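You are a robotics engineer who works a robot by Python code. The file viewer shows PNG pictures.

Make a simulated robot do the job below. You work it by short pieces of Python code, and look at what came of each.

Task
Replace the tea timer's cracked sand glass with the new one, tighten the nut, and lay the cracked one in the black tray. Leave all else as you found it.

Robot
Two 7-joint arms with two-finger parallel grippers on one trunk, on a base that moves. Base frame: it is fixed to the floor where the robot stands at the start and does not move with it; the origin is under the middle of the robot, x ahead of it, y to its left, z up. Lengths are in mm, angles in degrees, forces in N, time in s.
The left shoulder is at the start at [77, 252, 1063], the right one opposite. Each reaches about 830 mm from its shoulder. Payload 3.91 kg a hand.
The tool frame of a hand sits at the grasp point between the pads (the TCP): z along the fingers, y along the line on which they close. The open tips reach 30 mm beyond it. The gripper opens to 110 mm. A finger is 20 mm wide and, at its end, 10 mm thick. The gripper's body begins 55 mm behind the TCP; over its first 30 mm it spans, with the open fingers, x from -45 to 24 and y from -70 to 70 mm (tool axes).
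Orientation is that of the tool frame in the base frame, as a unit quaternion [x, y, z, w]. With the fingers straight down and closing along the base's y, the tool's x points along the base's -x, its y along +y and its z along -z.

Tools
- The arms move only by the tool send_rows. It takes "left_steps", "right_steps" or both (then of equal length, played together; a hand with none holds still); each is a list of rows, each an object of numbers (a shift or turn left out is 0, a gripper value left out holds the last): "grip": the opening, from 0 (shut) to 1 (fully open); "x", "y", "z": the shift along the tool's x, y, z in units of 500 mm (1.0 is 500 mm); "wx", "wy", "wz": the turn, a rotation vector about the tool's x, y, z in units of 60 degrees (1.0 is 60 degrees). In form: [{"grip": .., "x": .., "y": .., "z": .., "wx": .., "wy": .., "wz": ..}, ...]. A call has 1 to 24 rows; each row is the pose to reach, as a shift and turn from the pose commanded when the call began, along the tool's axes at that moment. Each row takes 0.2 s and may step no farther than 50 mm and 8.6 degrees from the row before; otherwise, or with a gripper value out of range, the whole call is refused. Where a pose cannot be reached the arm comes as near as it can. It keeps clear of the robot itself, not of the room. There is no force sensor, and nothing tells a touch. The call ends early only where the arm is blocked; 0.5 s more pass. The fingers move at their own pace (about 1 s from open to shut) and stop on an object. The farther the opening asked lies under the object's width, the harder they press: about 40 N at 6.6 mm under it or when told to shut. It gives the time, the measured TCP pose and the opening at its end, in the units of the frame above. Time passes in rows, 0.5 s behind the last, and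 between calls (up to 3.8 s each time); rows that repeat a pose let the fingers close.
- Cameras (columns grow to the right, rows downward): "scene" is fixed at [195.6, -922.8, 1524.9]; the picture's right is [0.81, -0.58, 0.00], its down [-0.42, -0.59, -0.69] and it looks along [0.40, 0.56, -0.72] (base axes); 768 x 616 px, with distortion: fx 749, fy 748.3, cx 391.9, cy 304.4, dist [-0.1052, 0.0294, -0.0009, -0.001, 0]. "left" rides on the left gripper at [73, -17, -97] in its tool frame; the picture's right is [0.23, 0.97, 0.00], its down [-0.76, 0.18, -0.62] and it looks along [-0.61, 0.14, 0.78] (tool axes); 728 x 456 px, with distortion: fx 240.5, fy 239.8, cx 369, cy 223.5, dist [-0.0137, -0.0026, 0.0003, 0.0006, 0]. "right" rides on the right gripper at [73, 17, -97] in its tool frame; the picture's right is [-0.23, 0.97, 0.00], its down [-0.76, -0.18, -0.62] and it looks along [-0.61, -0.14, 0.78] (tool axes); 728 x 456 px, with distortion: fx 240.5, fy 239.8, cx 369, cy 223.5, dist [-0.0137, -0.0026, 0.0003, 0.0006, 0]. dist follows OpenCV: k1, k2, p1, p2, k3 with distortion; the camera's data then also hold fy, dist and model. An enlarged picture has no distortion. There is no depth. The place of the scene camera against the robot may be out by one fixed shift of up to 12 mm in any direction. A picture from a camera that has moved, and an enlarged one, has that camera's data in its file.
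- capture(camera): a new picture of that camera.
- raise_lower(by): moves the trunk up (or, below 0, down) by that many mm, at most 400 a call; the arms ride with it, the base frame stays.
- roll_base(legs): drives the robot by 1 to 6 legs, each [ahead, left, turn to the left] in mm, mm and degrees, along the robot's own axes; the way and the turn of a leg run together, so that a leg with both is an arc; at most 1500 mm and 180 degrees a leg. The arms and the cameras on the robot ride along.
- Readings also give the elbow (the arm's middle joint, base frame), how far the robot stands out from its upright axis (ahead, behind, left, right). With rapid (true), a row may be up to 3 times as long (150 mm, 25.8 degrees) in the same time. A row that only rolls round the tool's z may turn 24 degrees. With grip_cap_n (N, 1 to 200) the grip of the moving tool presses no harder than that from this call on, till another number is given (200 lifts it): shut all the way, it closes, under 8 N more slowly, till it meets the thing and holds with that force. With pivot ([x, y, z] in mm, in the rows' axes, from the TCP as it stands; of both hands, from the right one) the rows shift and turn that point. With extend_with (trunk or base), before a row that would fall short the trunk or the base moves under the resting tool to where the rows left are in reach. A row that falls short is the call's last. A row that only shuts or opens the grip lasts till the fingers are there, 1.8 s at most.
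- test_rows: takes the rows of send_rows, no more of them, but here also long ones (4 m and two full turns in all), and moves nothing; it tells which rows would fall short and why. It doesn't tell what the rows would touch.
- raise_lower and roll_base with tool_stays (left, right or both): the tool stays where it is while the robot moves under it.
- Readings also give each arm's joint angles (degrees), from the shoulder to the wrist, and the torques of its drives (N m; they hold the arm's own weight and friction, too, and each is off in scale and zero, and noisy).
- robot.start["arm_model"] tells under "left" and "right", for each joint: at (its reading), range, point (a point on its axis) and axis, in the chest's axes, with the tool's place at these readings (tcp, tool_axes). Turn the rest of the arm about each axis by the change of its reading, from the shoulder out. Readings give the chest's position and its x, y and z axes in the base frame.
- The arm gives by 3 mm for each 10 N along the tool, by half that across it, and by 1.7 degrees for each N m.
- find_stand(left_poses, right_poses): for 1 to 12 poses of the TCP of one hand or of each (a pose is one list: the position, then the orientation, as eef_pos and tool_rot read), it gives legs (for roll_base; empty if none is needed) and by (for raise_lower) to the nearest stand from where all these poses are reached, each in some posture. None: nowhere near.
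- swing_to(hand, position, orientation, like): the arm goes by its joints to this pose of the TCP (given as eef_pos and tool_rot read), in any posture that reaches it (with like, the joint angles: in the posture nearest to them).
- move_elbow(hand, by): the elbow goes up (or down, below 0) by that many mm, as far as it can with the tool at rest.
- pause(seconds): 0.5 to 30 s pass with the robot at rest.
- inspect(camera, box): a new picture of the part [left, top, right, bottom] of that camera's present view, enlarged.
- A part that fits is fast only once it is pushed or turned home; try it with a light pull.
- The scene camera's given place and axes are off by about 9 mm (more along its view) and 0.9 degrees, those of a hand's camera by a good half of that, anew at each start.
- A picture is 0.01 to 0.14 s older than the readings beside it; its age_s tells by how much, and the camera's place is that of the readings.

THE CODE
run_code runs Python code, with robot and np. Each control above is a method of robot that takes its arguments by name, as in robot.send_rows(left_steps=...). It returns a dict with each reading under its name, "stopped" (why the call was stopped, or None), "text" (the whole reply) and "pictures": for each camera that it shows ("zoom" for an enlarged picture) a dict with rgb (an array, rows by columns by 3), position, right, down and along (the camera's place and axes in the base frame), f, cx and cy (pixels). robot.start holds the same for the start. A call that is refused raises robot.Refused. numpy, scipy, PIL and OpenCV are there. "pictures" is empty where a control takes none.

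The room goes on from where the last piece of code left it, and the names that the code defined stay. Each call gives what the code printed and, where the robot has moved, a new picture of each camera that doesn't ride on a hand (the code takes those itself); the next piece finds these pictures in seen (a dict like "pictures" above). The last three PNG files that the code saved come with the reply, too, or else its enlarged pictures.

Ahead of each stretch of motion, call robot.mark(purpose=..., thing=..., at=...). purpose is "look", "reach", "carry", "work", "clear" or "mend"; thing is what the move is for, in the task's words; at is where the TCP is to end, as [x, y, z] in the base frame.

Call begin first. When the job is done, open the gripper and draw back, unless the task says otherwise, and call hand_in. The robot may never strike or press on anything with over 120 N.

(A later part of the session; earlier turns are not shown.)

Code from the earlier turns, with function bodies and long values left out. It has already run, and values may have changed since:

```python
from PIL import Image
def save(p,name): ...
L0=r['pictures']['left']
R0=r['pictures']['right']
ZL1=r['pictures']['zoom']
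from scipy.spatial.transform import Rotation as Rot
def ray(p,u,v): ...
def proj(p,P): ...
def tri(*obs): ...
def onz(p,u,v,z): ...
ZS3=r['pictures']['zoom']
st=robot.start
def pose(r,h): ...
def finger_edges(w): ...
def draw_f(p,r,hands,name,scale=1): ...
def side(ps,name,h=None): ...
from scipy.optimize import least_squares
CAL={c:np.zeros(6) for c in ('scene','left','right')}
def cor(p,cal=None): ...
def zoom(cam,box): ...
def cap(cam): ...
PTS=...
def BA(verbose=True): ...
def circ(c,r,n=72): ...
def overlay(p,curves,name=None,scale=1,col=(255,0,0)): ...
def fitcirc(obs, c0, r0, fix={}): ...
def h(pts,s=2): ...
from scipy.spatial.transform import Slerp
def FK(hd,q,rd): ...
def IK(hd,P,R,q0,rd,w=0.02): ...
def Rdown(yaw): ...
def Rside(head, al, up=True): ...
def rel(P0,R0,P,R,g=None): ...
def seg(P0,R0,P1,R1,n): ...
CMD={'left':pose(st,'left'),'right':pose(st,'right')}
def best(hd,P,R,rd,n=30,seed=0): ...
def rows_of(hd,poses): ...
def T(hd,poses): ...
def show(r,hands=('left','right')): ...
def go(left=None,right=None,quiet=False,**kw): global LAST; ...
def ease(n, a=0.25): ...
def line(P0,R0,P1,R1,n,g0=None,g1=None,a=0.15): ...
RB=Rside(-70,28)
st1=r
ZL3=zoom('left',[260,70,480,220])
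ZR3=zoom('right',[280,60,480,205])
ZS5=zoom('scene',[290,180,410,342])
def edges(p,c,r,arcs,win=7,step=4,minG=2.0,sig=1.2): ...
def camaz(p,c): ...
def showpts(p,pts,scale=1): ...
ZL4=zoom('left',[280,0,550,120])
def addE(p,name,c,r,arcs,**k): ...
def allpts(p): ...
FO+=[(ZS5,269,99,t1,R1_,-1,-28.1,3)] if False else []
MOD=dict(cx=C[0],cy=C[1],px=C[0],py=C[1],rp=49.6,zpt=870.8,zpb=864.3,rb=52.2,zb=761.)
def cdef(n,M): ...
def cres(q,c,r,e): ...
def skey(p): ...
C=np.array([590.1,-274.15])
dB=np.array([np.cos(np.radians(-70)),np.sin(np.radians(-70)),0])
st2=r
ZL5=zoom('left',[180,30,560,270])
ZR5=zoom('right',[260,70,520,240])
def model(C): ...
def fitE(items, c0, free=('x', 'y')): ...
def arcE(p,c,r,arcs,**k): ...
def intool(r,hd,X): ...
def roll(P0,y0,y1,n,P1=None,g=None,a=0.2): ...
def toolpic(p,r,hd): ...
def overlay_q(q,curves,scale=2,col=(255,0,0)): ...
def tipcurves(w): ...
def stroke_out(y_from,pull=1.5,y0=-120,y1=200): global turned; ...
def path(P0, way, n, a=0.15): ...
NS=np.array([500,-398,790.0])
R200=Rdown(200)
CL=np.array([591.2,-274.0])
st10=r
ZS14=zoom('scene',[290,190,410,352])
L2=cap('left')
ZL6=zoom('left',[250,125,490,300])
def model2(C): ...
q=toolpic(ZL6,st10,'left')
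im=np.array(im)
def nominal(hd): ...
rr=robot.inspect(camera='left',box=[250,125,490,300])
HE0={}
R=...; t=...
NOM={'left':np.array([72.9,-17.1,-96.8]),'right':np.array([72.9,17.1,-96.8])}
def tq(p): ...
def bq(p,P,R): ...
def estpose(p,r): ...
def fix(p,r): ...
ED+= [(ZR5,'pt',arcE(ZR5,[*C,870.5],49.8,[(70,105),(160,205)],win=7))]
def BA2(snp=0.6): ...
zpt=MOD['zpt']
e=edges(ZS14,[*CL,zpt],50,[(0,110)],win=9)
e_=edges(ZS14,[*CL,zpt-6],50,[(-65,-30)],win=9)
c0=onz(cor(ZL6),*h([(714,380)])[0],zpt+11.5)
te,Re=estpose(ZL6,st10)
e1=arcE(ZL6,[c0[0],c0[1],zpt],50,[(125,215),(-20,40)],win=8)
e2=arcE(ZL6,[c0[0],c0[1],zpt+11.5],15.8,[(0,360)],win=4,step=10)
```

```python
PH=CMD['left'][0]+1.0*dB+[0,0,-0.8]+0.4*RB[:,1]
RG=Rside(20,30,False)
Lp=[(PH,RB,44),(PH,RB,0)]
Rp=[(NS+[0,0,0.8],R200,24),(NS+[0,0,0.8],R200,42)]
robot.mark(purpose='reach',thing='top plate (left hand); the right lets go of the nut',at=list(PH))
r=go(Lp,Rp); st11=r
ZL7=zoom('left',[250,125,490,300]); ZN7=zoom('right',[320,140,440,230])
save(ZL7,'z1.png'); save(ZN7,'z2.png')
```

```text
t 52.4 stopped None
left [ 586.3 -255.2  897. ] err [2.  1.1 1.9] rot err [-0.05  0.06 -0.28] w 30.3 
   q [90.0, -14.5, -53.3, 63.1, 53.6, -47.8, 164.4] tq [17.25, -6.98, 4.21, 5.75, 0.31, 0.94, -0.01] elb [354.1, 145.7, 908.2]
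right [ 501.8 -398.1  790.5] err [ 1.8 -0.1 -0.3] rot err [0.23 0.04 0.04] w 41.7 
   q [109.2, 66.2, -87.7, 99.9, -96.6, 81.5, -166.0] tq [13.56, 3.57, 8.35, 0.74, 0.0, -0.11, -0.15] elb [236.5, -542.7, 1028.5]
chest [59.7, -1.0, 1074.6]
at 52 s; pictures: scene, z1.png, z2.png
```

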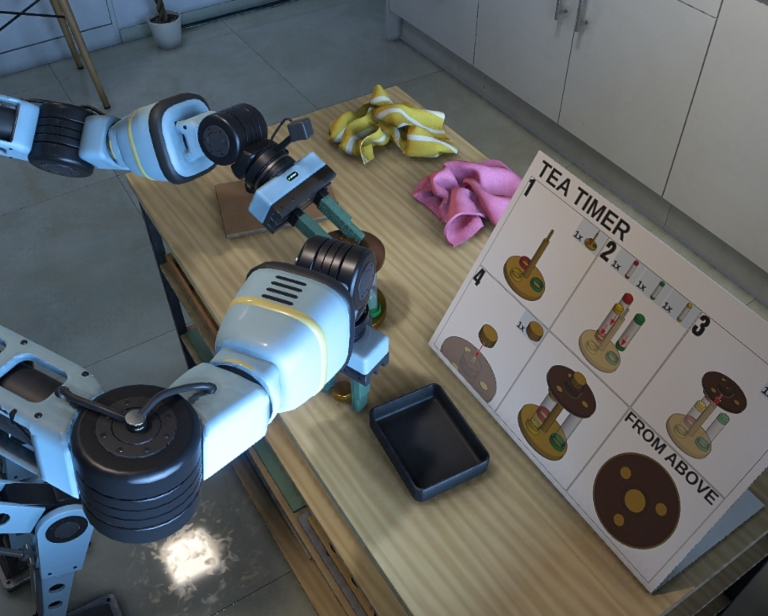

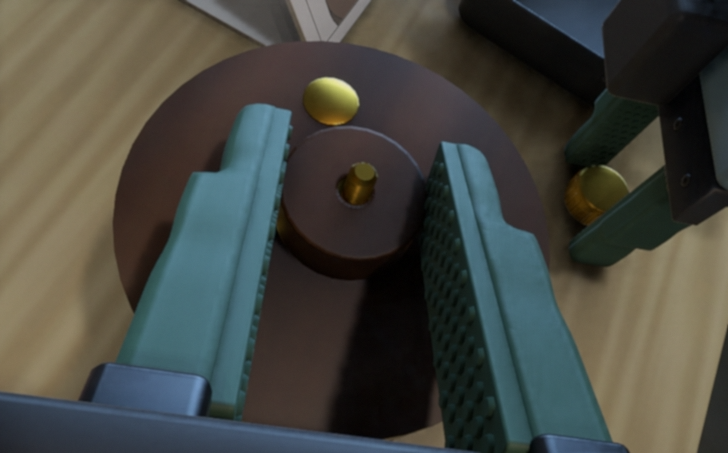

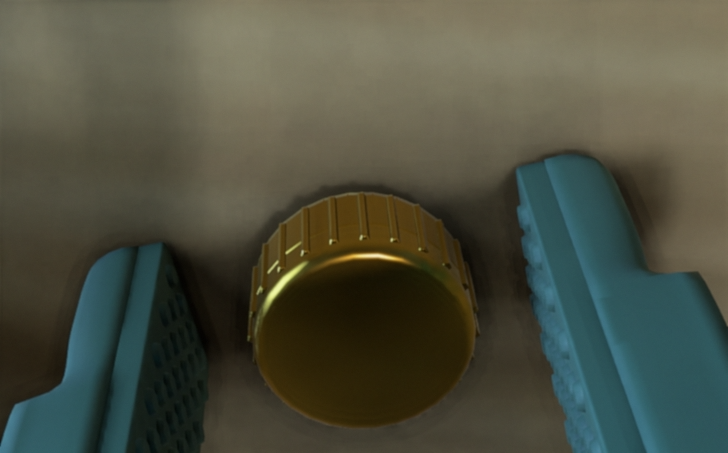

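```python
PHg=PH.copy(); NSrel=CMD['right'][0].copy()
Lp=[(PH+[0,0,z],RB) for z in (1.5,4,8,14,21,29,39,48)]
G=np.array([560.2,-275.9,830.]); dG=np.array([np.cos(np.radians(20)),np.sin(np.radians(20)),0])
PG=G+3*dG-30*RG[:,2]; PGpre=PG-42*dG
sl=Slerp([0,1],Rot.from_matrix([R200,RG]))
Rp=[(NSrel+[0,0,8],R200),(NSrel+[0,0,20],R200),(NSrel+[-1,2,33],R200)]+[(NSrel+[-1,2,33]+(np.array([-8,22,18]))*k/5,sl(0.4*k/5).as_matrix()) for k in range(1,6)]
Rrest=line(Rp[-1][0],Rp[-1][1],PGpre,RG,10)
T('right',Rp+Rrest+[(PG,RG),(PG+[0,0,40],RG)])
robot.mark(purpose='carry',thing='top plate (lift it off)',at=list(PH+[0,0,48]))
r=go(Lp,Rp); st12=r
ZL8=zoom('left',[250,125,490,300]); ZS16=zoom('scene',[290,160,410,352]); R3=cap('right')
save(ZL8,'z1.png'); save(ZS16,'z2.png'); save(R3,'r.png')
```

```text
every row is in reach
t 54.5 stopped None
left [ 585.3 -255.7  942.5] err [ 1.   0.6 -0.6] rot err [ 0.02  0.09 -0.1 ] w 30.2 
   q [94.5, -14.8, -51.9, 64.9, 54.1, -51.8, 168.1] tq [17.52, -6.16, 5.02, 5.97, 0.36, 0.98, -0.07] elb [366.1, 144.4, 932.9]
right [ 491.7 -374.5  840.7] err [ 0.7 -0.5 -1.1] rot err [ 0.16 -0.23 -0.08] w 41.7 
   q [107.2, 79.7, -82.5, 119.4, -104.8, 62.2, -157.6] tq [10.4, 3.74, 8.72, 0.7, -0.04, -0.59, -0.18] elb [160.1, -577.6, 1043.8]
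chest [59.8, -1.2, 1074.2]
at 54 s; pictures: scene, z1.png, z2.png, r.png
```

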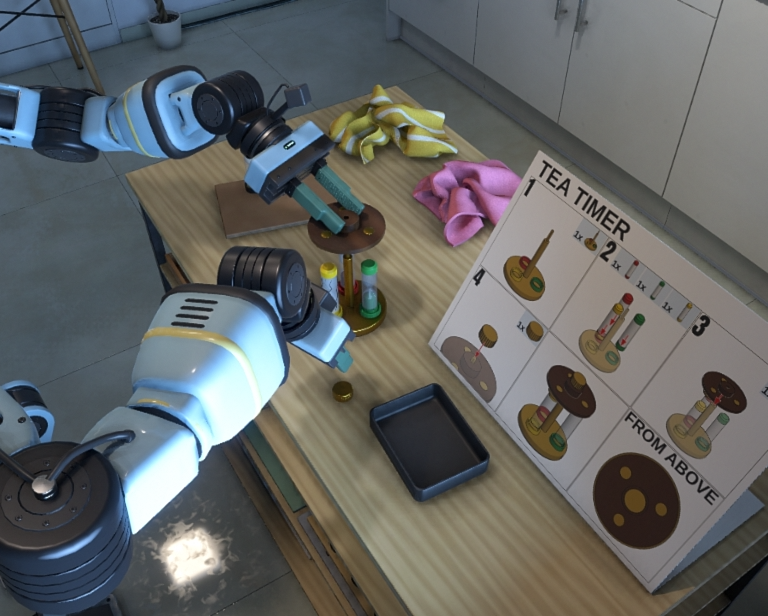

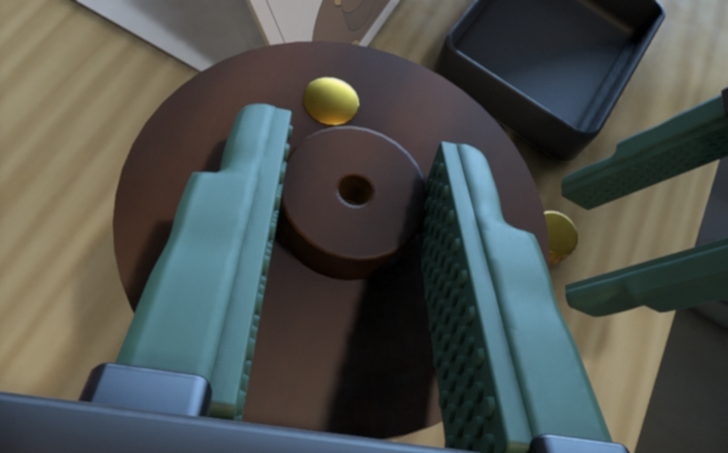

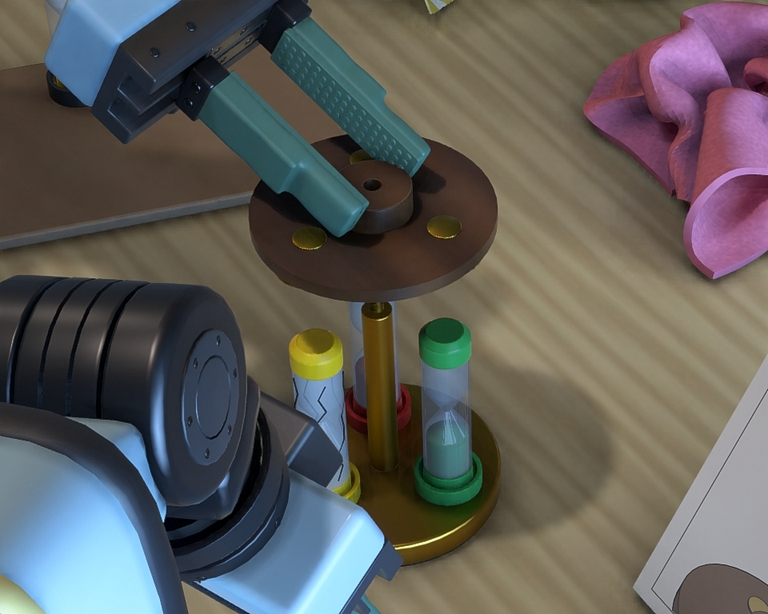

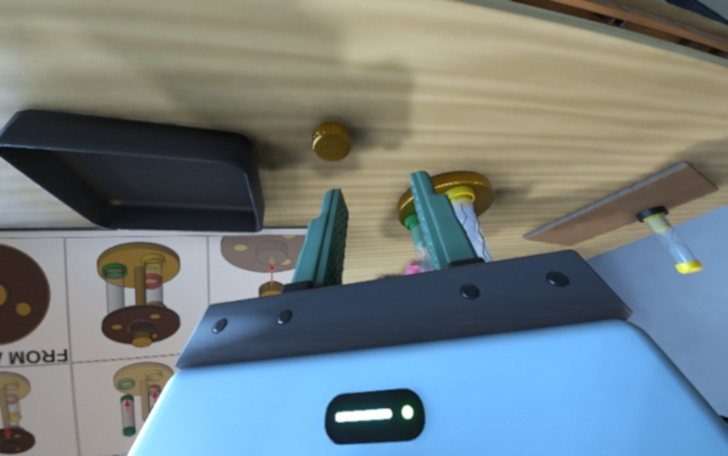

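```python
ZS17=zoom('scene',[310,240,400,330]); Image.fromarray(ZS17['rgb']).resize((1536,1228),Image.BICUBIC).save('z1.png')
ZS16n=zoom('scene',[320,370,370,410]); save(ZS16n,'z2.png')
for head in (-70,-60,-50):
    for Pw in ([505,215,955],[480,200,955]):
        R=Rside(head,28); q=np.array(st12['left_joint angles'])
        for Pk,Rk in seg(*CMD['left'],np.array(Pw,float),R,12): q,e=IK('left',Pk,Rk,q,st12)
        print(head,Pw,q.round(0),round(e,1),FK('left',q,st12)[2][3].round(0)); T('left',line(*CMD['left'],Pw,R,16))
```

```text
-70 [505, 215, 955] [ 62.  49. -13. 116.  98. -71. 149.] 0.0 [215. 497. 885.]
every row is in reach
-70 [480, 200, 955] [ 58.  47.  -9. 122.  94. -72. 153.] 0.0 [206. 489. 868.]
every row is in reach
-60 [505, 215, 955] [ 57.  40.  -4. 122.  83. -76. 160.] 0.0 [211. 463. 843.]
every row is in reach
-60 [480, 200, 955] [ 54.  36.  -1. 128.  79. -80. 163.] 0.0 [205. 444. 823.]
every row is in reach
-50 [505, 215, 955] [ 54.  28.   3. 128.  68. -85. 167.] 0.0 [215. 411. 805.]
every row is in reach
-50 [480, 200, 955] [ 52.  24.   5. 134.  65. -90. 169.] 0.0 [209. 388. 789.]
every row is in reach
at 54 s; pictures: scene, z1.png, z2.png
```

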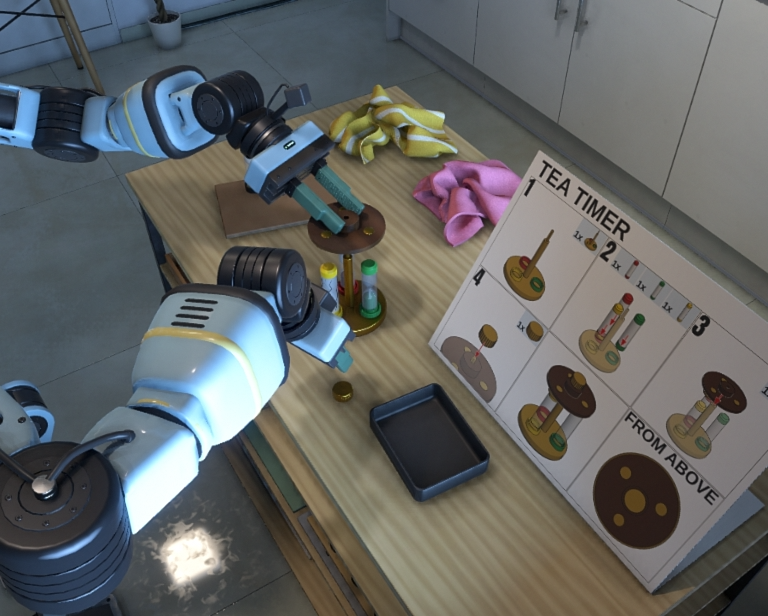

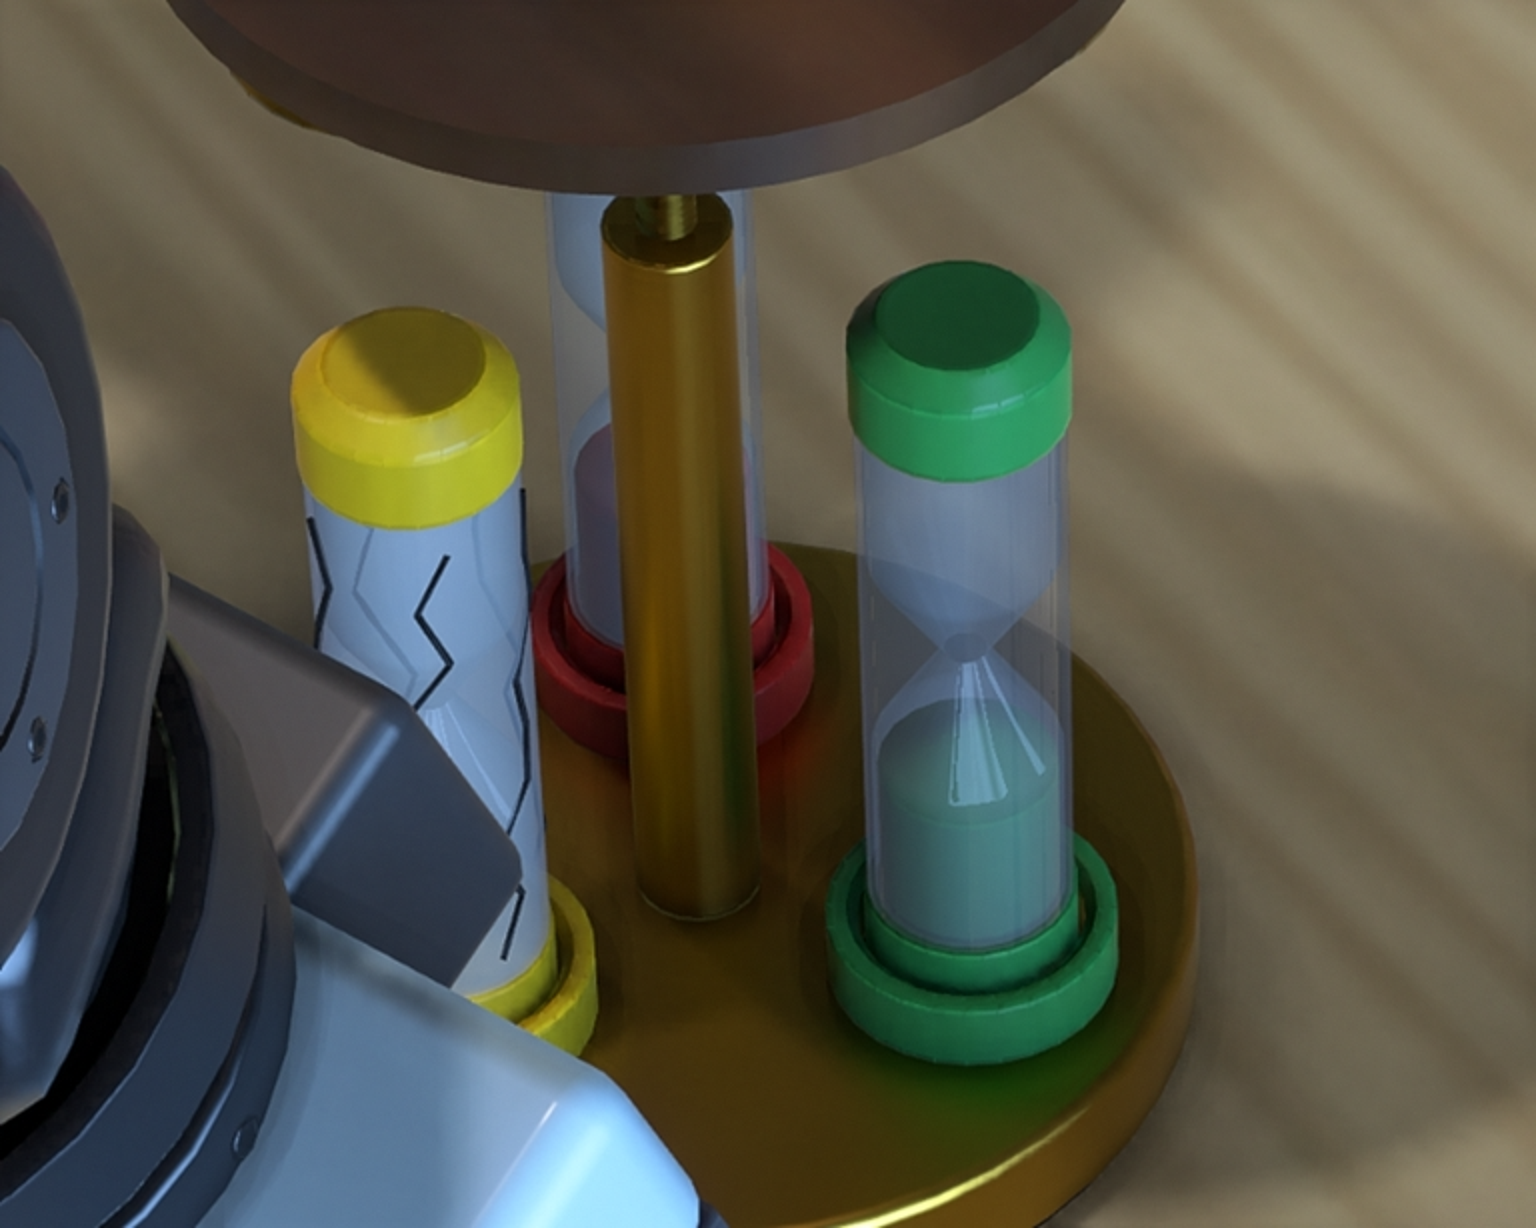

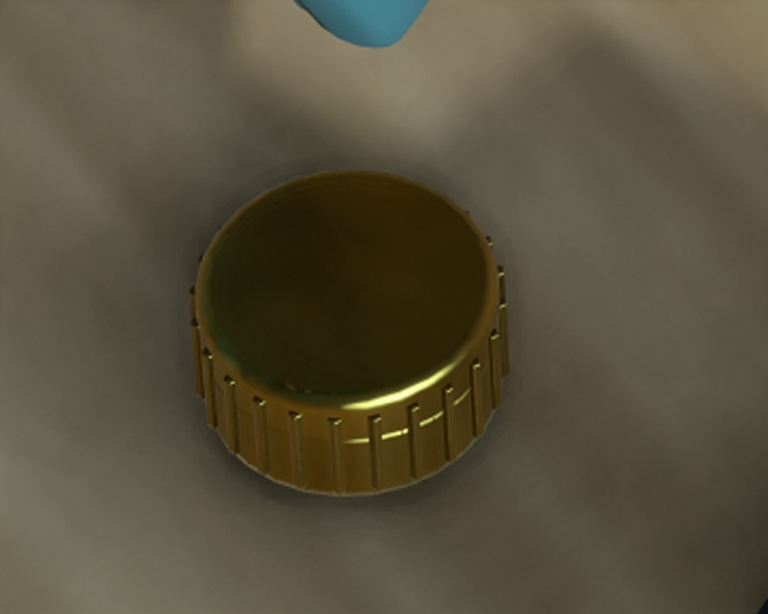

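```python
q=cor(ZS17)
for n,uv,z in (('Ytop',(404,362),863.5),('Gtop',(957,315),863.5),('post foot',(698,875),772),('Gring',(972,915),780)): print(n,onz(q,*h([uv])[0],z))
print('nut',onz(cor(ZS16n),347,283,773))
PHup=CMD['left'][0].copy(); PW=np.array([505,205,955.])
n=15
Lp=line(*CMD['left'],PW,RB,n,a=0.25)
Rp=[CMD['right']]*0+line(*CMD['right'],PGpre,RG,n,42,40,a=0.25)
robot.mark(purpose='reach',thing='cracked sand glass (right hand); the left holds the top plate aside',at=list(PG))
r=go(Lp,Rp); st13=r
R4=cap('right'); ZS18=zoom('scene',[280,220,410,350]); L3=cap('left')
save(R4,'r.png'); save(ZS18,'z1.png'); save(L3,'l.png')
```

```text
Ytop [ 559.8 -276.3  863.5]
Gtop [ 607.6 -301.   863.5]
post foot [ 591.1 -273.8  772. ]
Gring [ 607.3 -301.3  780. ]
nut [ 501.9 -396.8  773. ]
t 57.9 stopped None
left [506.6 204.5 955.8] err [ 1.6 -0.5  0.8] rot err [-0.07  0.14 -0.14] w 30.2 
   q [60.7, 28.6, 0.8, 116.1, 84.7, -91.0, 150.3] tq [13.0, 4.83, 3.22, 4.13, 0.54, 0.93, 0.0] elb [242.0, 410.8, 820.9]
right [ 499.8 -298.2  844.1] err [ 0.7 -0.1 -0.9] rot err [ 0.06 -0.1  -0.02] w 40.8 
   q [69.1, 79.8, -59.8, 132.5, -163.8, 35.6, -116.1] tq [8.69, 8.24, 7.21, 2.68, -0.56, -0.56, -0.1] elb [137.7, -574.8, 1007.2]
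chest [59.7, -1.1, 1074.6]
at 58 s; pictures: scene, r.png, z1.png, l.png
```

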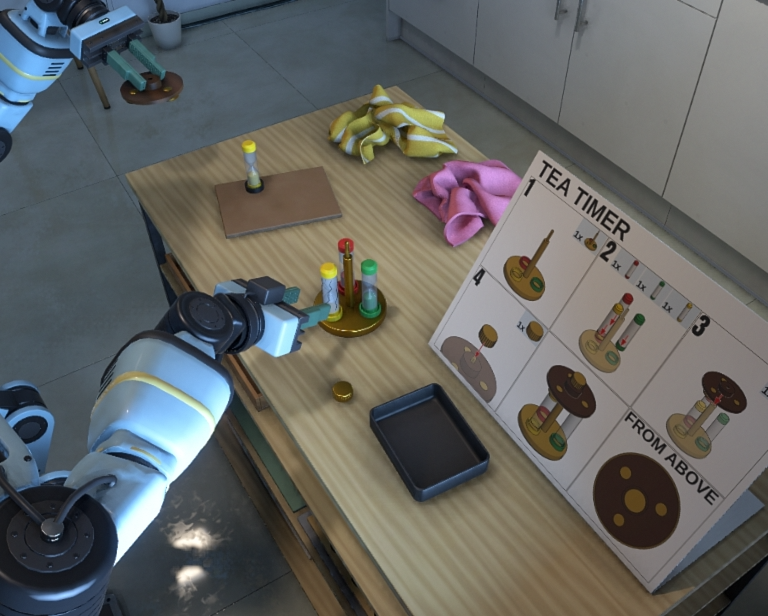

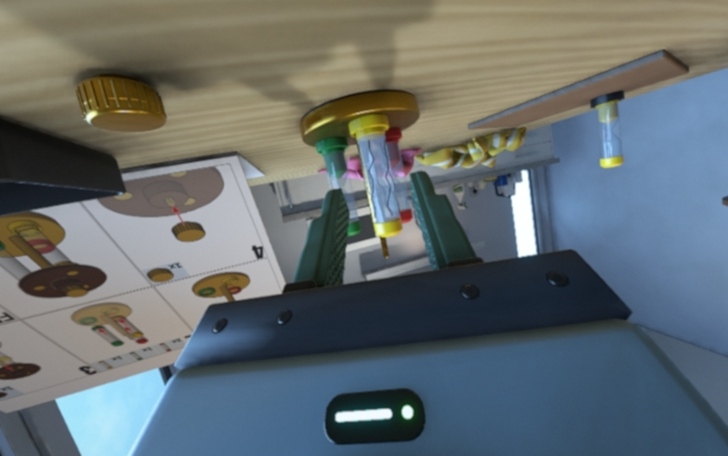

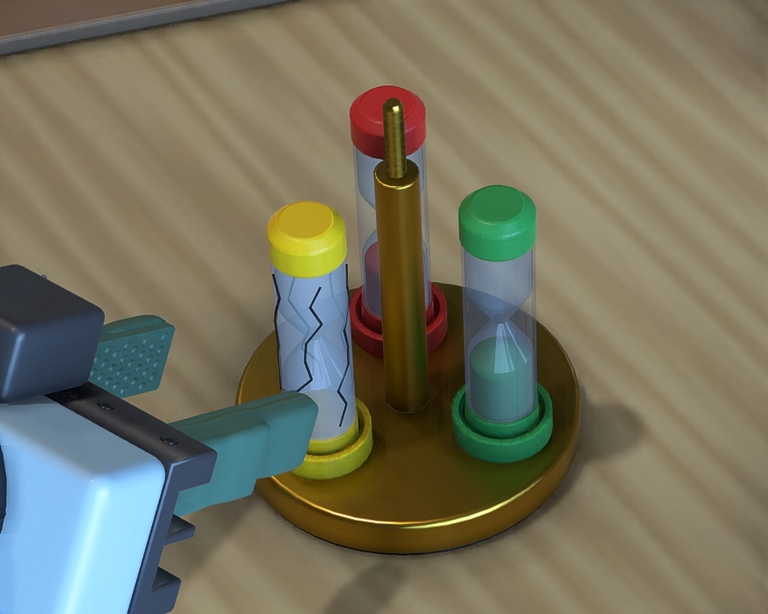

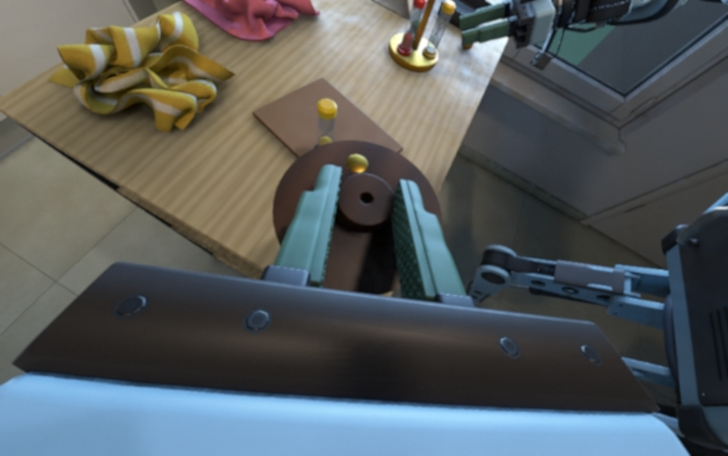

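```python
ZR9=fix(zoom('right',[270,80,490,265]),st13); ZS19=zoom('scene',[215,130,295,205]); ZR10=fix(zoom('right',[560,80,660,180]),st13); ZL9=fix(zoom('left',[280,85,380,160]),st13)
def glass(c,zb,L=92):
    return [circ([*c,zb+L],8,40),circ([*c,zb+L-3],11,50),circ([*c,zb+L-12],11,50),circ([*c,zb+12],11,50)]
Gc=np.array([559.8,-276.3]); Nc=np.array([608.8,55.2])
overlay(ZR9,glass(Gc,771.5)+[circ([*Gc,780],15)],'z1.png',2)
a=overlay(ZS19,glass(Nc,764)); Image.fromarray(a).save('z2.png')
Image.fromarray(np.concatenate([overlay(ZR10,glass(Nc,764)),overlay(ZL9,glass(Nc,764))],0)).save('z3.png')
```

```text
at 58 s; pictures: z1.png, z2.png, z3.png
```

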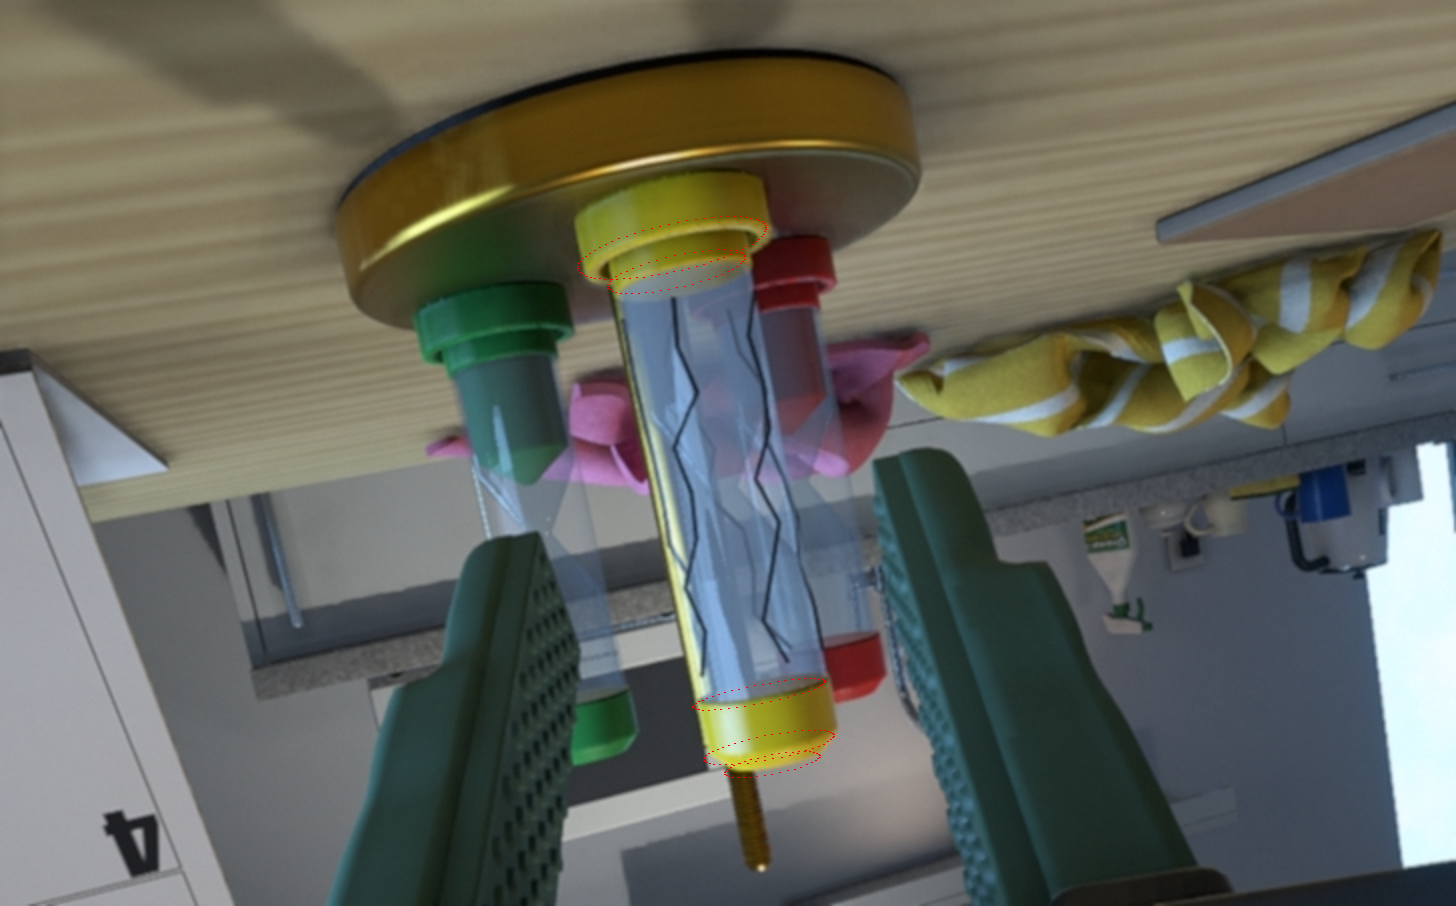

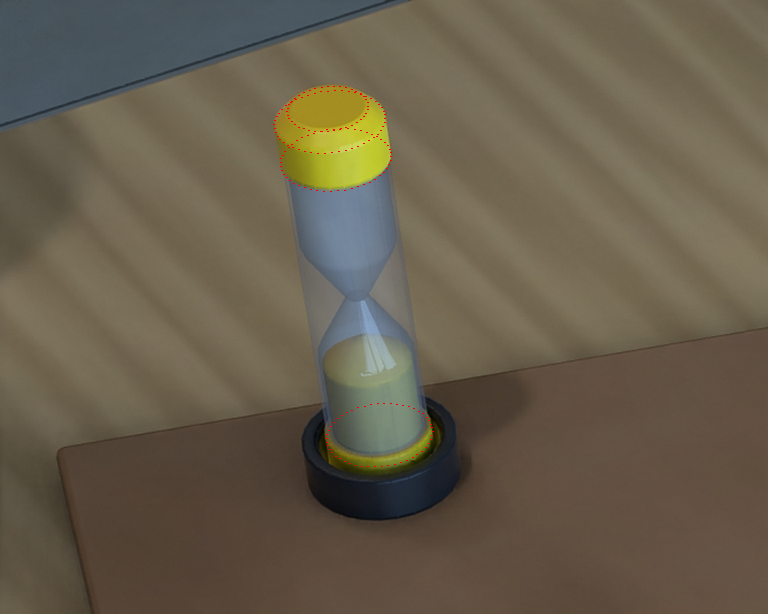

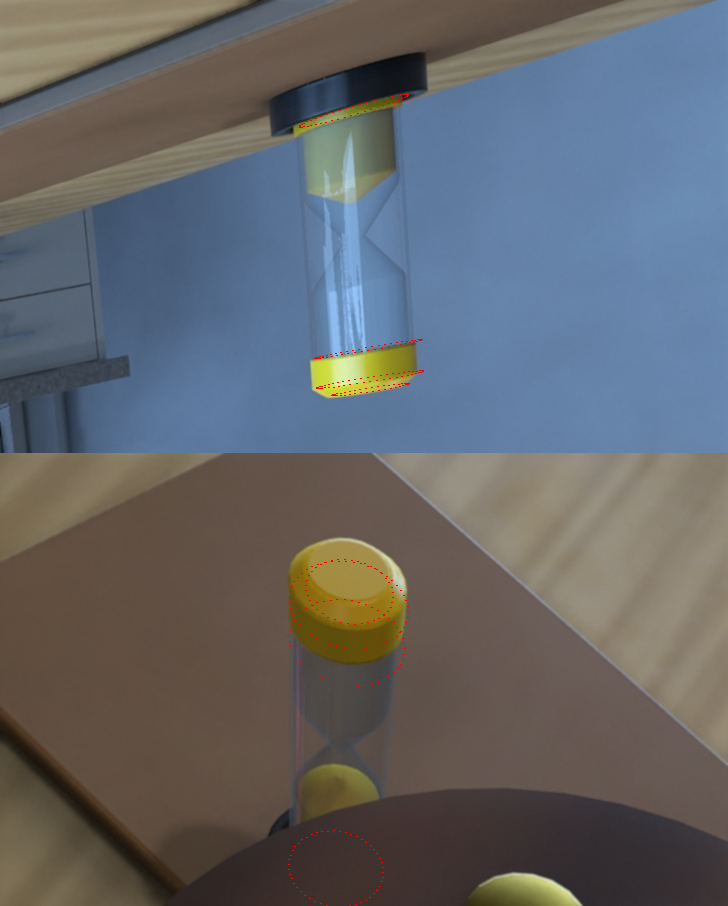

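```python
P0,R0_=CMD['right']; CMD['right']=(P0+[0.8,-0.1,-0.7],R0_)
G=np.array([560.0,-276.2,830.]); PG=G+4*dG-30*RG[:,2]
RT=Rside(-96,120,False); dT=np.array([np.cos(np.radians(-96)),np.sin(np.radians(-96)),0])
gin=RG.T@(G-PG)   # point on the glass axis, tool frame
TC=np.array([545.4,-523.4,774.8]); PT_=TC+12*dT-RT@gin
def carry_rows():
    up=[(PG+[0,0,z],RG) for z in (2,7,15,26)]
    n=19; ps=path(up[-1][0],[PG+[-8,-25,45],PG+[-5,-110,50],[PT_[0]-2,PT_[1]+50,880],PT_+[0,0,45]],n,a=0.15)
    sl=Slerp([0,1],Rot.from_matrix([RG,RT])); ss=np.r_[ease(n,0.08)]
    return up+[(p,sl(min(1,s)).as_matrix()) for p,s in zip(ps,ss)]
CR=carry_rows(); print(np.degrees(Rot.from_matrix(RG.T@RT).magnitude()))
for P_,R_ in CR:
    g=P_+R_@gin; ax=R_@RG.T@np.array([0,0,1.]); print((g-58.5*ax).round(0),(g+33.5*ax).round(0),(P_+R_@[73,17,-97]).round(0),(P_-190*R_[:,2]).round(0))
ap=line(*CMD['right'],PG,RG,5,a=0.3)
T('right',[ap[-1]]+CR[3:]+[(PT_,RT)])
r=go(right=ap+[(PG,RG,0)],grip_cap_n=10); st14=r
ZR11=zoom('right',[270,40,490,265]); ZS20=zoom('scene',[280,220,410,350]); save(ZR11,'z1.png'); save(ZS20,'z2.png')
```

```text
135.98728074421206
[ 560. -276.  774.] [ 560. -276.  866.] [ 420. -309.  832.] [ 385. -340.  942.]
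[ 560. -276.  778.] [ 560. -276.  870.] [ 420. -309.  837.] [ 385. -340.  947.]
[ 560. -276.  786.] [ 560. -276.  878.] [ 420. -309.  845.] [ 385. -340.  955.]
[ 560. -276.  798.] [ 560. -276.  890.] [ 420. -309.  856.] [ 385. -340.  966.]
[ 557. -277.  799.] [ 560. -279.  891.] [ 418. -307.  861.] [ 385. -340.  971.]
[ 549. -281.  806.] [ 558. -289.  897.] [ 413. -304.  876.] [ 385. -340.  987.]
[ 541. -290.  814.] [ 556. -304.  904.] [ 409. -306.  895.] [ 387. -347. 1005.]
[ 536. -302.  817.] [ 557. -323.  904.] [ 410. -312.  907.] [ 393. -358. 1016.]
[ 533. -314.  820.] [ 558. -344.  904.] [ 414. -320.  920.] [ 401. -372. 1026.]
[ 530. -328.  823.] [ 559. -365.  902.] [ 419. -330.  932.] [ 410. -388. 1036.]
[ 528. -342.  826.] [ 560. -386.  900.] [ 426. -342.  943.] [ 420. -405. 1044.]
[ 526. -355.  829.] [ 560. -407.  897.] [ 434. -354.  954.] [ 431. -424. 1051.]
[ 525. -368.  832.] [ 559. -427.  894.] [ 444. -368.  964.] [ 442. -443. 1057.]
[ 525. -382.  834.] [ 559. -447.  889.] [ 455. -383.  973.] [ 454. -464. 1061.]
[ 526. -395.  836.] [ 558. -467.  884.] [ 468. -400.  980.] [ 465. -486. 1062.]
[ 528. -409.  838.] [ 557. -486.  878.] [ 481. -419.  985.] [ 477. -510. 1062.]
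[ 530. -422.  839.] [ 555. -504.  872.] [ 494. -438.  988.] [ 488. -533. 1060.]
[ 533. -435.  839.] [ 553. -521.  866.] [ 507. -457.  990.] [ 499. -556. 1057.]
[ 536. -447.  837.] [ 550. -536.  857.] [ 521. -477.  989.] [ 509. -580. 1049.]
[ 540. -459.  831.] [ 548. -550.  844.] [ 534. -498.  981.] [ 517. -603. 1036.]
[ 545. -469.  824.] [ 545. -561.  831.] [ 547. -517.  972.] [ 525. -624. 1022.]
[ 549. -475.  821.] [ 542. -567.  823.] [ 557. -532.  965.] [ 531. -639. 1010.]
[ 550. -477.  820.] [ 541. -569.  820.] [ 561. -537.  962.] [ 533. -645. 1006.]
every row is in reach
t 60.7 stopped None
left [506.6 204.  955.9] err [ 1.6 -1.   0.9] rot err [-0.05  0.06 -0.28] w 30.2 
   q [60.7, 28.5, 0.8, 116.2, 84.6, -91.0, 150.3] tq [12.97, 5.25, 3.08, 3.84, 0.58, 0.9, 0.02] elb [242.4, 412.8, 821.2]
right [ 539.8 -284.4  843.5] err [ 0.5 -0.7 -1.5] rot err [ 0.05 -0.04 -0.04] w 21.1 
   q [74.0, 72.1, -60.3, 126.1, -157.3, 38.2, -123.5] tq [10.28, 7.64, 8.26, 2.9, -0.42, -0.63, -0.11] elb [171.3, -562.1, 981.5]
chest [59.8, -1.1, 1074.5]
at 61 s; pictures: scene, z1.png, z2.png
```

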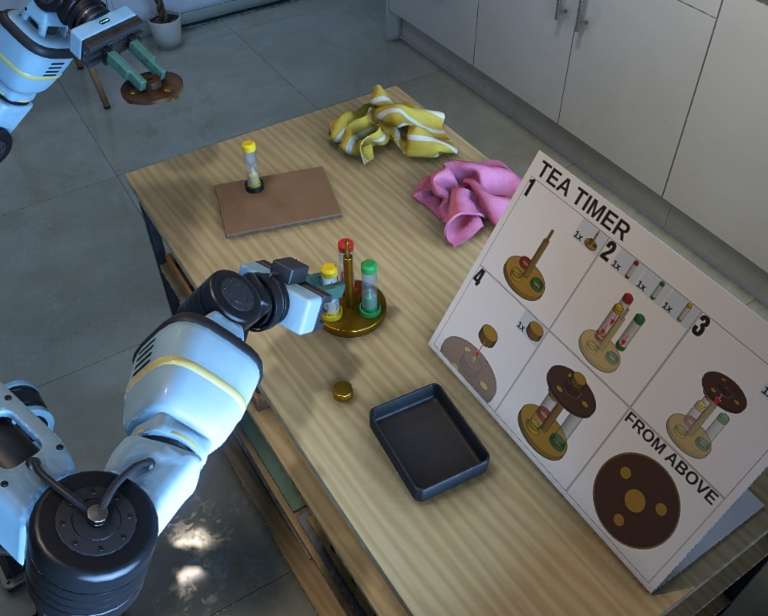

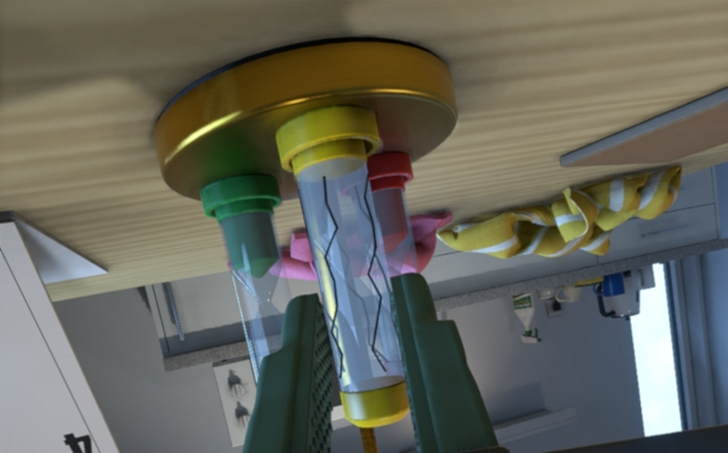

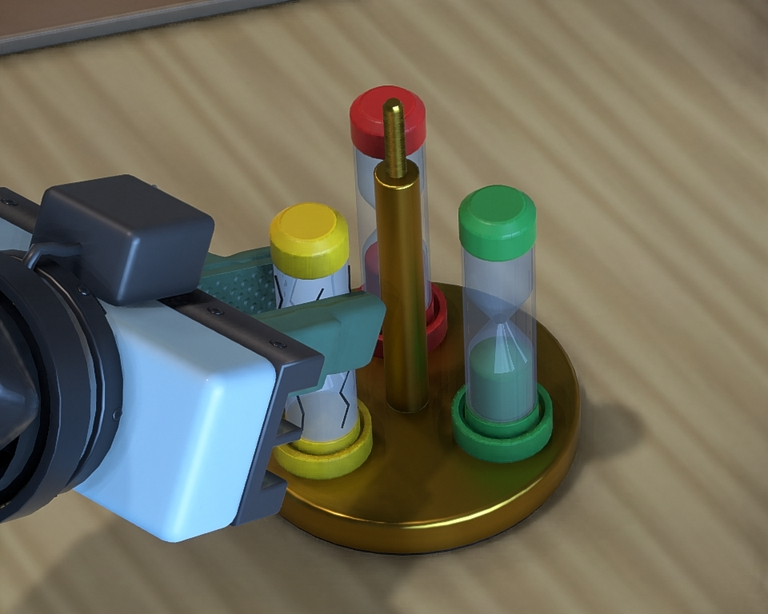

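```python
PGref=CMD['right'][0].copy()
robot.mark(purpose='carry',thing='cracked sand glass (to the black tray)',at=list(PT_))
r=go(right=CR); st15=r
R5=fix(cap('right'),st15); ZS21=zoom('scene',[340,350,520,520]); ZS22=zoom('scene',[290,220,410,350]); ZR12=fix(zoom('right',[230,30,530,290]),st15)
save(ZR12,'r.png'); save(ZS21,'z1.png'); save(ZS22,'z2.png')
```

```text
t 66.0 stopped None
left [506.  205.5 955.5] err [1.  0.5 0.5] rot err [ 0.02  0.09 -0.1 ] w 30.2 
   q [60.3, 28.6, 0.9, 116.2, 84.6, -91.0, 150.1] tq [12.83, 5.72, 3.07, 3.98, 0.63, 0.95, -0.02] elb [242.1, 413.2, 818.5]
right [ 543.6 -550.9  840.5] err [ 1.  -0.6 -1.3] rot err [ 0.13 -0.16 -0.  ] w 21.1 
   q [95.2, 61.3, -51.6, 50.0, -79.0, 97.1, -97.4] tq [15.25, 7.09, 6.33, 2.38, 0.47, -0.02, -0.18] elb [245.0, -536.8, 1002.9]
chest [59.9, 0.8, 1075.2]
at 66 s; pictures: scene, r.png, z1.png, z2.png
```

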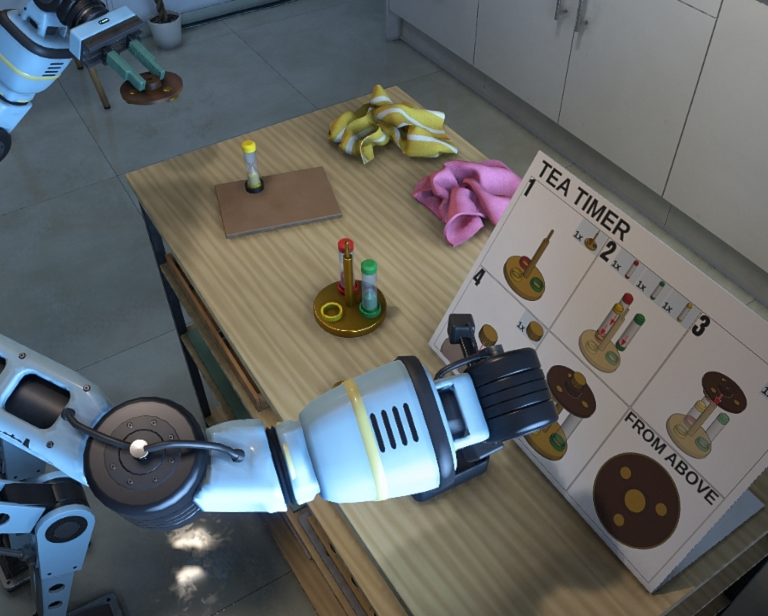

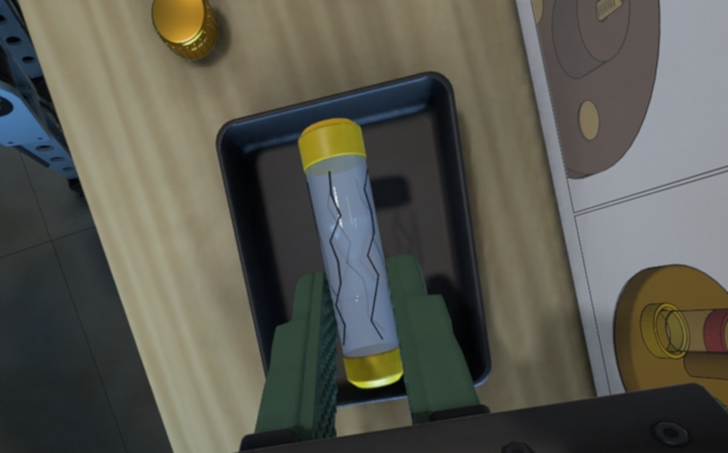

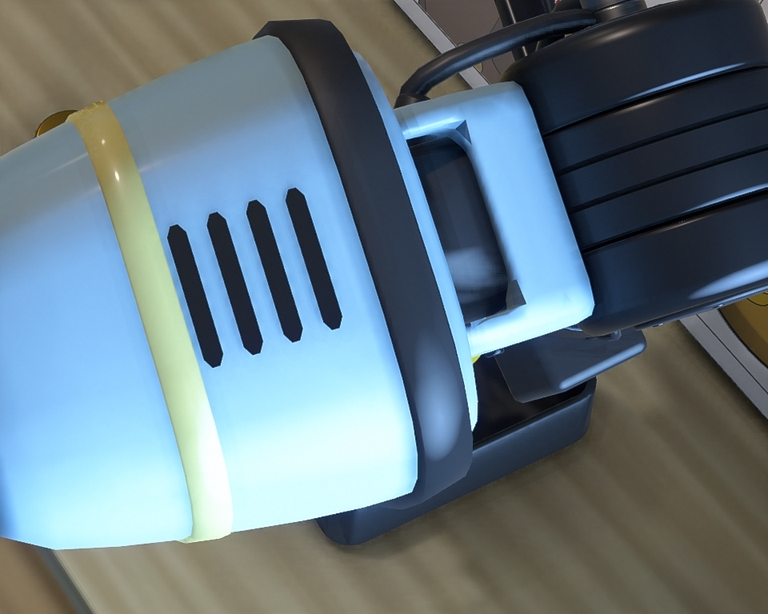

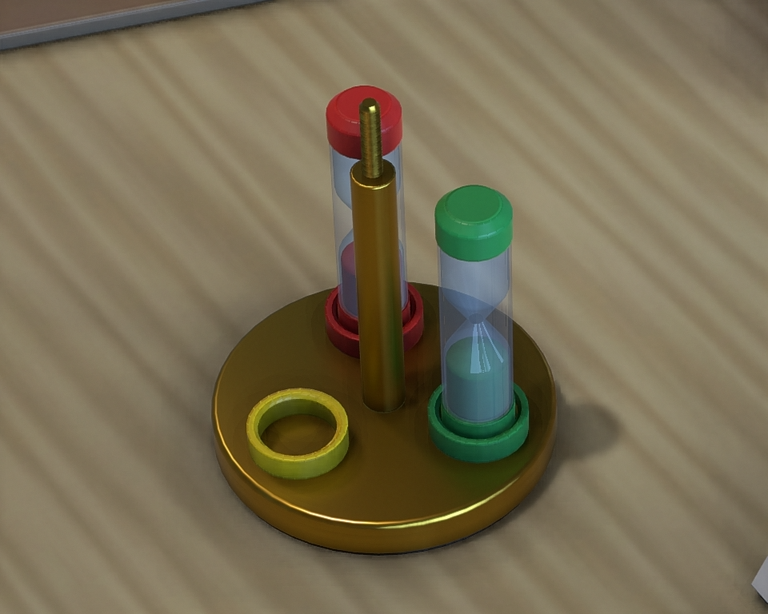

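```python
for a,b in [((124,172),(222,124)),((410,56),(446,72)),((642,378),(491,381))]:
    print(tri((cor(ZS3),*a),(cor(ZR12),*b)))
PT2=PT_+[-0.5,1.5,0.8]
P0=CMD['right'][0]
r=go(right=[(PT2+[0,0,z],RT) for z in (36,24,13,6,2,0)]); st16=r
ZR13=fix(zoom('right',[230,30,530,290]),st16); save(ZR13,'r.png')
```

```text
(array([ 507.9, -451.6,  785.4]), [0.9, 0.9])
(array([ 602.7, -462.1,  780.4]), [0.3, 0.3])
(array([ 585.2, -590. ,  787.5]), [0.6, 0.6])
t 67.4 stopped None
left [506.1 205.5 955.4] err [1.1 0.5 0.4] rot err [-0.05  0.06 -0.28] w 30.2 
   q [60.3, 28.6, 0.9, 116.2, 84.6, -91.0, 150.1] tq [12.99, 5.03, 3.23, 4.12, 0.56, 0.93, -0.04] elb [242.1, 413.2, 818.5]
right [ 542.5 -548.5  797.4] err [ 0.4  0.3 -0.2] rot err [ 0.13 -0.16 -0.  ] w 21.1 
   q [91.0, 59.8, -51.9, 47.7, -78.7, 93.1, -100.6] tq [14.28, 7.96, 6.15, 2.17, 0.46, -0.1, -0.14] elb [249.0, -528.8, 985.3]
chest [59.9, 0.8, 1075.2]
at 67 s; pictures: scene, r.png
```

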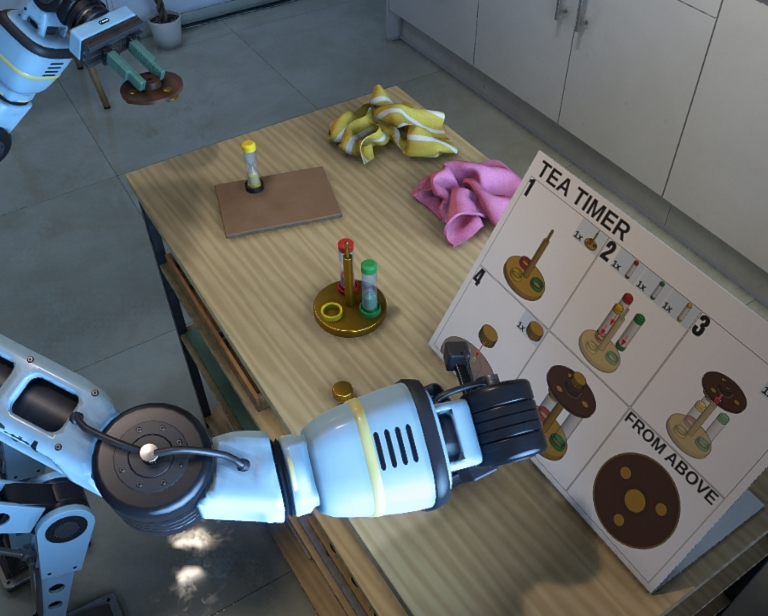

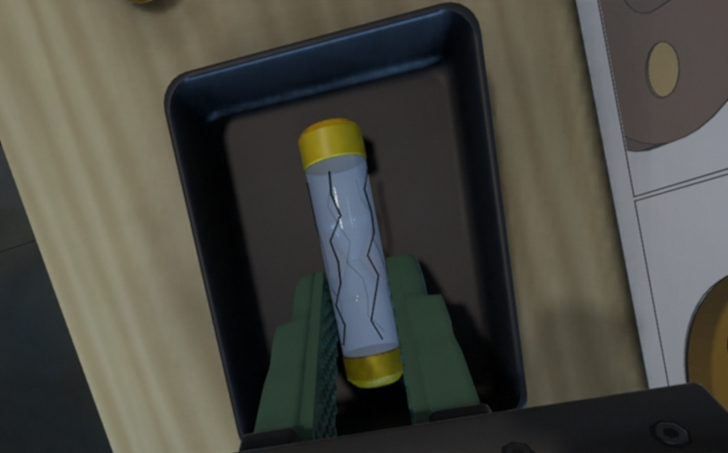

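```python
PT3=PT2+[0,0,-1.3]
robot.mark(purpose='clear',thing='cracked sand glass (let go in the black tray)',at=list(PT3+[0,0,50]))
r=go(right=[(PT3,RT),(PT3,RT,26),(PT3,RT,40),(PT3+[0,0,12],RT),(PT3+[0,0,34],RT),(PT3+[-2,4,56],RT)]); st17=r
ZR14=fix(zoom('right',[230,30,530,290]),st17); save(ZR14,'r.png')
Nt,_=tri((cor(ZS19),328,108),(cor(ZL9),348,118),(cor(ZR10),366,392),(cor(ZL1),428,379)); print(Nt,_)
hN=40; RN=Rside(hN,30,False); dN=np.array([np.cos(np.radians(hN)),np.sin(np.radians(hN)),0])
N=np.array([Nt[0],Nt[1],Nt[2]-92+58.5]); PNg=N+4*dN-30*RN[:,2]; PNpre=PNg-42*dN
n=23; P0=CMD['right'][0]
ps=path(P0,[[520,-470,890],[475,-300,905],[490,-120,880],PNpre],n,a=0.2)
sl=Slerp([0,1],Rot.from_matrix([RT,RN])); TRN=[(p,sl(min(1,s)).as_matrix()) for p,s in zip(ps,ease(n,0.15))]
for P_,R_ in TRN: print((P_+R_@[0,0,30]).round(0),(P_+R_@[73,17,-97]).round(0),(P_+R_@[0,70,-55]).round(0),(P_+R_@[0,-70,-55]).round(0))
T('right',TRN+[(PNg,RN)])
```

```text
t 69.4 stopped None
left [506.  205.5 955.4] err [1.  0.5 0.4] rot err [-0.05  0.06 -0.28] w 30.2 
   q [60.3, 28.6, 0.9, 116.2, 84.6, -91.0, 150.1] tq [12.83, 5.09, 3.63, 4.0, 0.53, 0.91, 0.02] elb [242.1, 413.2, 818.5]
right [ 540.8 -545.4  851.3] err [ 0.7 -0.6 -1. ] rot err [-0.04 -0.13 -0.08] w 39.9 
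   q [94.8, 62.7, -50.8, 53.5, -78.5, 97.5, -94.9] tq [14.92, 7.13, 6.79, 2.33, 0.48, -0.08, -0.21] elb [240.8, -538.2, 1002.5]
chest [59.9, 0.8, 1075.2]
[608.9  53.7 856.9] [0.5, 2.1, 0.6, 1.3]
[ 541. -527.  828.] [ 556. -528.  975.] [ 606. -575.  903.] [ 466. -562.  901.]
[ 539. -519.  834.] [ 548. -516.  981.] [ 603. -563.  912.] [ 463. -555.  905.]
[ 536. -504.  843.] [ 536. -496.  991.] [ 597. -541.  927.] [ 458. -544.  911.]
[ 531. -483.  855.] [ 518. -470. 1001.] [ 588. -512.  944.] [ 452. -527.  917.]
[ 525. -456.  863.] [ 497. -438. 1007.] [ 576. -475.  959.] [ 444. -504.  921.]
[ 516. -427.  868.] [ 475. -405. 1008.] [ 561. -437.  968.] [ 436. -480.  921.]
[ 507. -396.  872.] [ 452. -372. 1006.] [ 543. -398.  976.] [ 427. -454.  921.]
[ 498. -365.  875.] [ 429. -341. 1003.] [ 524. -359.  982.] [ 419. -428.  920.]
[ 491. -333.  878.] [ 409. -310.  998.] [ 507. -321.  986.] [ 414. -401.  919.]
[ 487. -301.  879.] [ 394. -281.  991.] [ 493. -283.  988.] [ 414. -374.  917.]
[ 489. -269.  879.] [ 384. -253.  982.] [ 483. -246.  987.] [ 419. -347.  914.]
[ 491. -237.  877.] [ 377. -226.  970.] [ 474. -209.  983.] [ 426. -319.  910.]
[ 495. -203.  874.] [ 372. -199.  956.] [ 466. -173.  976.] [ 434. -290.  905.]
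[ 499. -170.  869.] [ 370. -174.  940.] [ 459. -139.  967.] [ 444. -260.  900.]
[ 504. -138.  864.] [ 369. -150.  924.] [ 452. -106.  956.] [ 454. -231.  894.]
[ 509. -106.  859.] [ 372. -129.  908.] [447. -76. 945.] [ 466. -203.  890.]
[517. -76. 853.] [ 379. -109.  892.] [446. -48. 932.] [ 480. -175.  885.]
[530. -47. 846.] [393. -91. 875.] [450. -22. 917.] [ 500. -147.  880.]
[546. -19. 839.] [411. -75. 857.] [458.   1. 901.] [ 522. -121.  874.]
[561.   2. 832.] [429. -64. 843.] [466.  17. 886.] [542. -99. 870.]
[571.  17. 827.] [444. -57. 832.] [472.  28. 875.] [557. -84. 868.]
[578.  26. 824.] [453. -53. 826.] [477.  34. 868.] [565. -75. 866.]
[580.  29. 823.] [457. -52. 824.] [478.  36. 866.] [568. -72. 866.]
every row is in reach
at 69 s; pictures: scene, r.png
```

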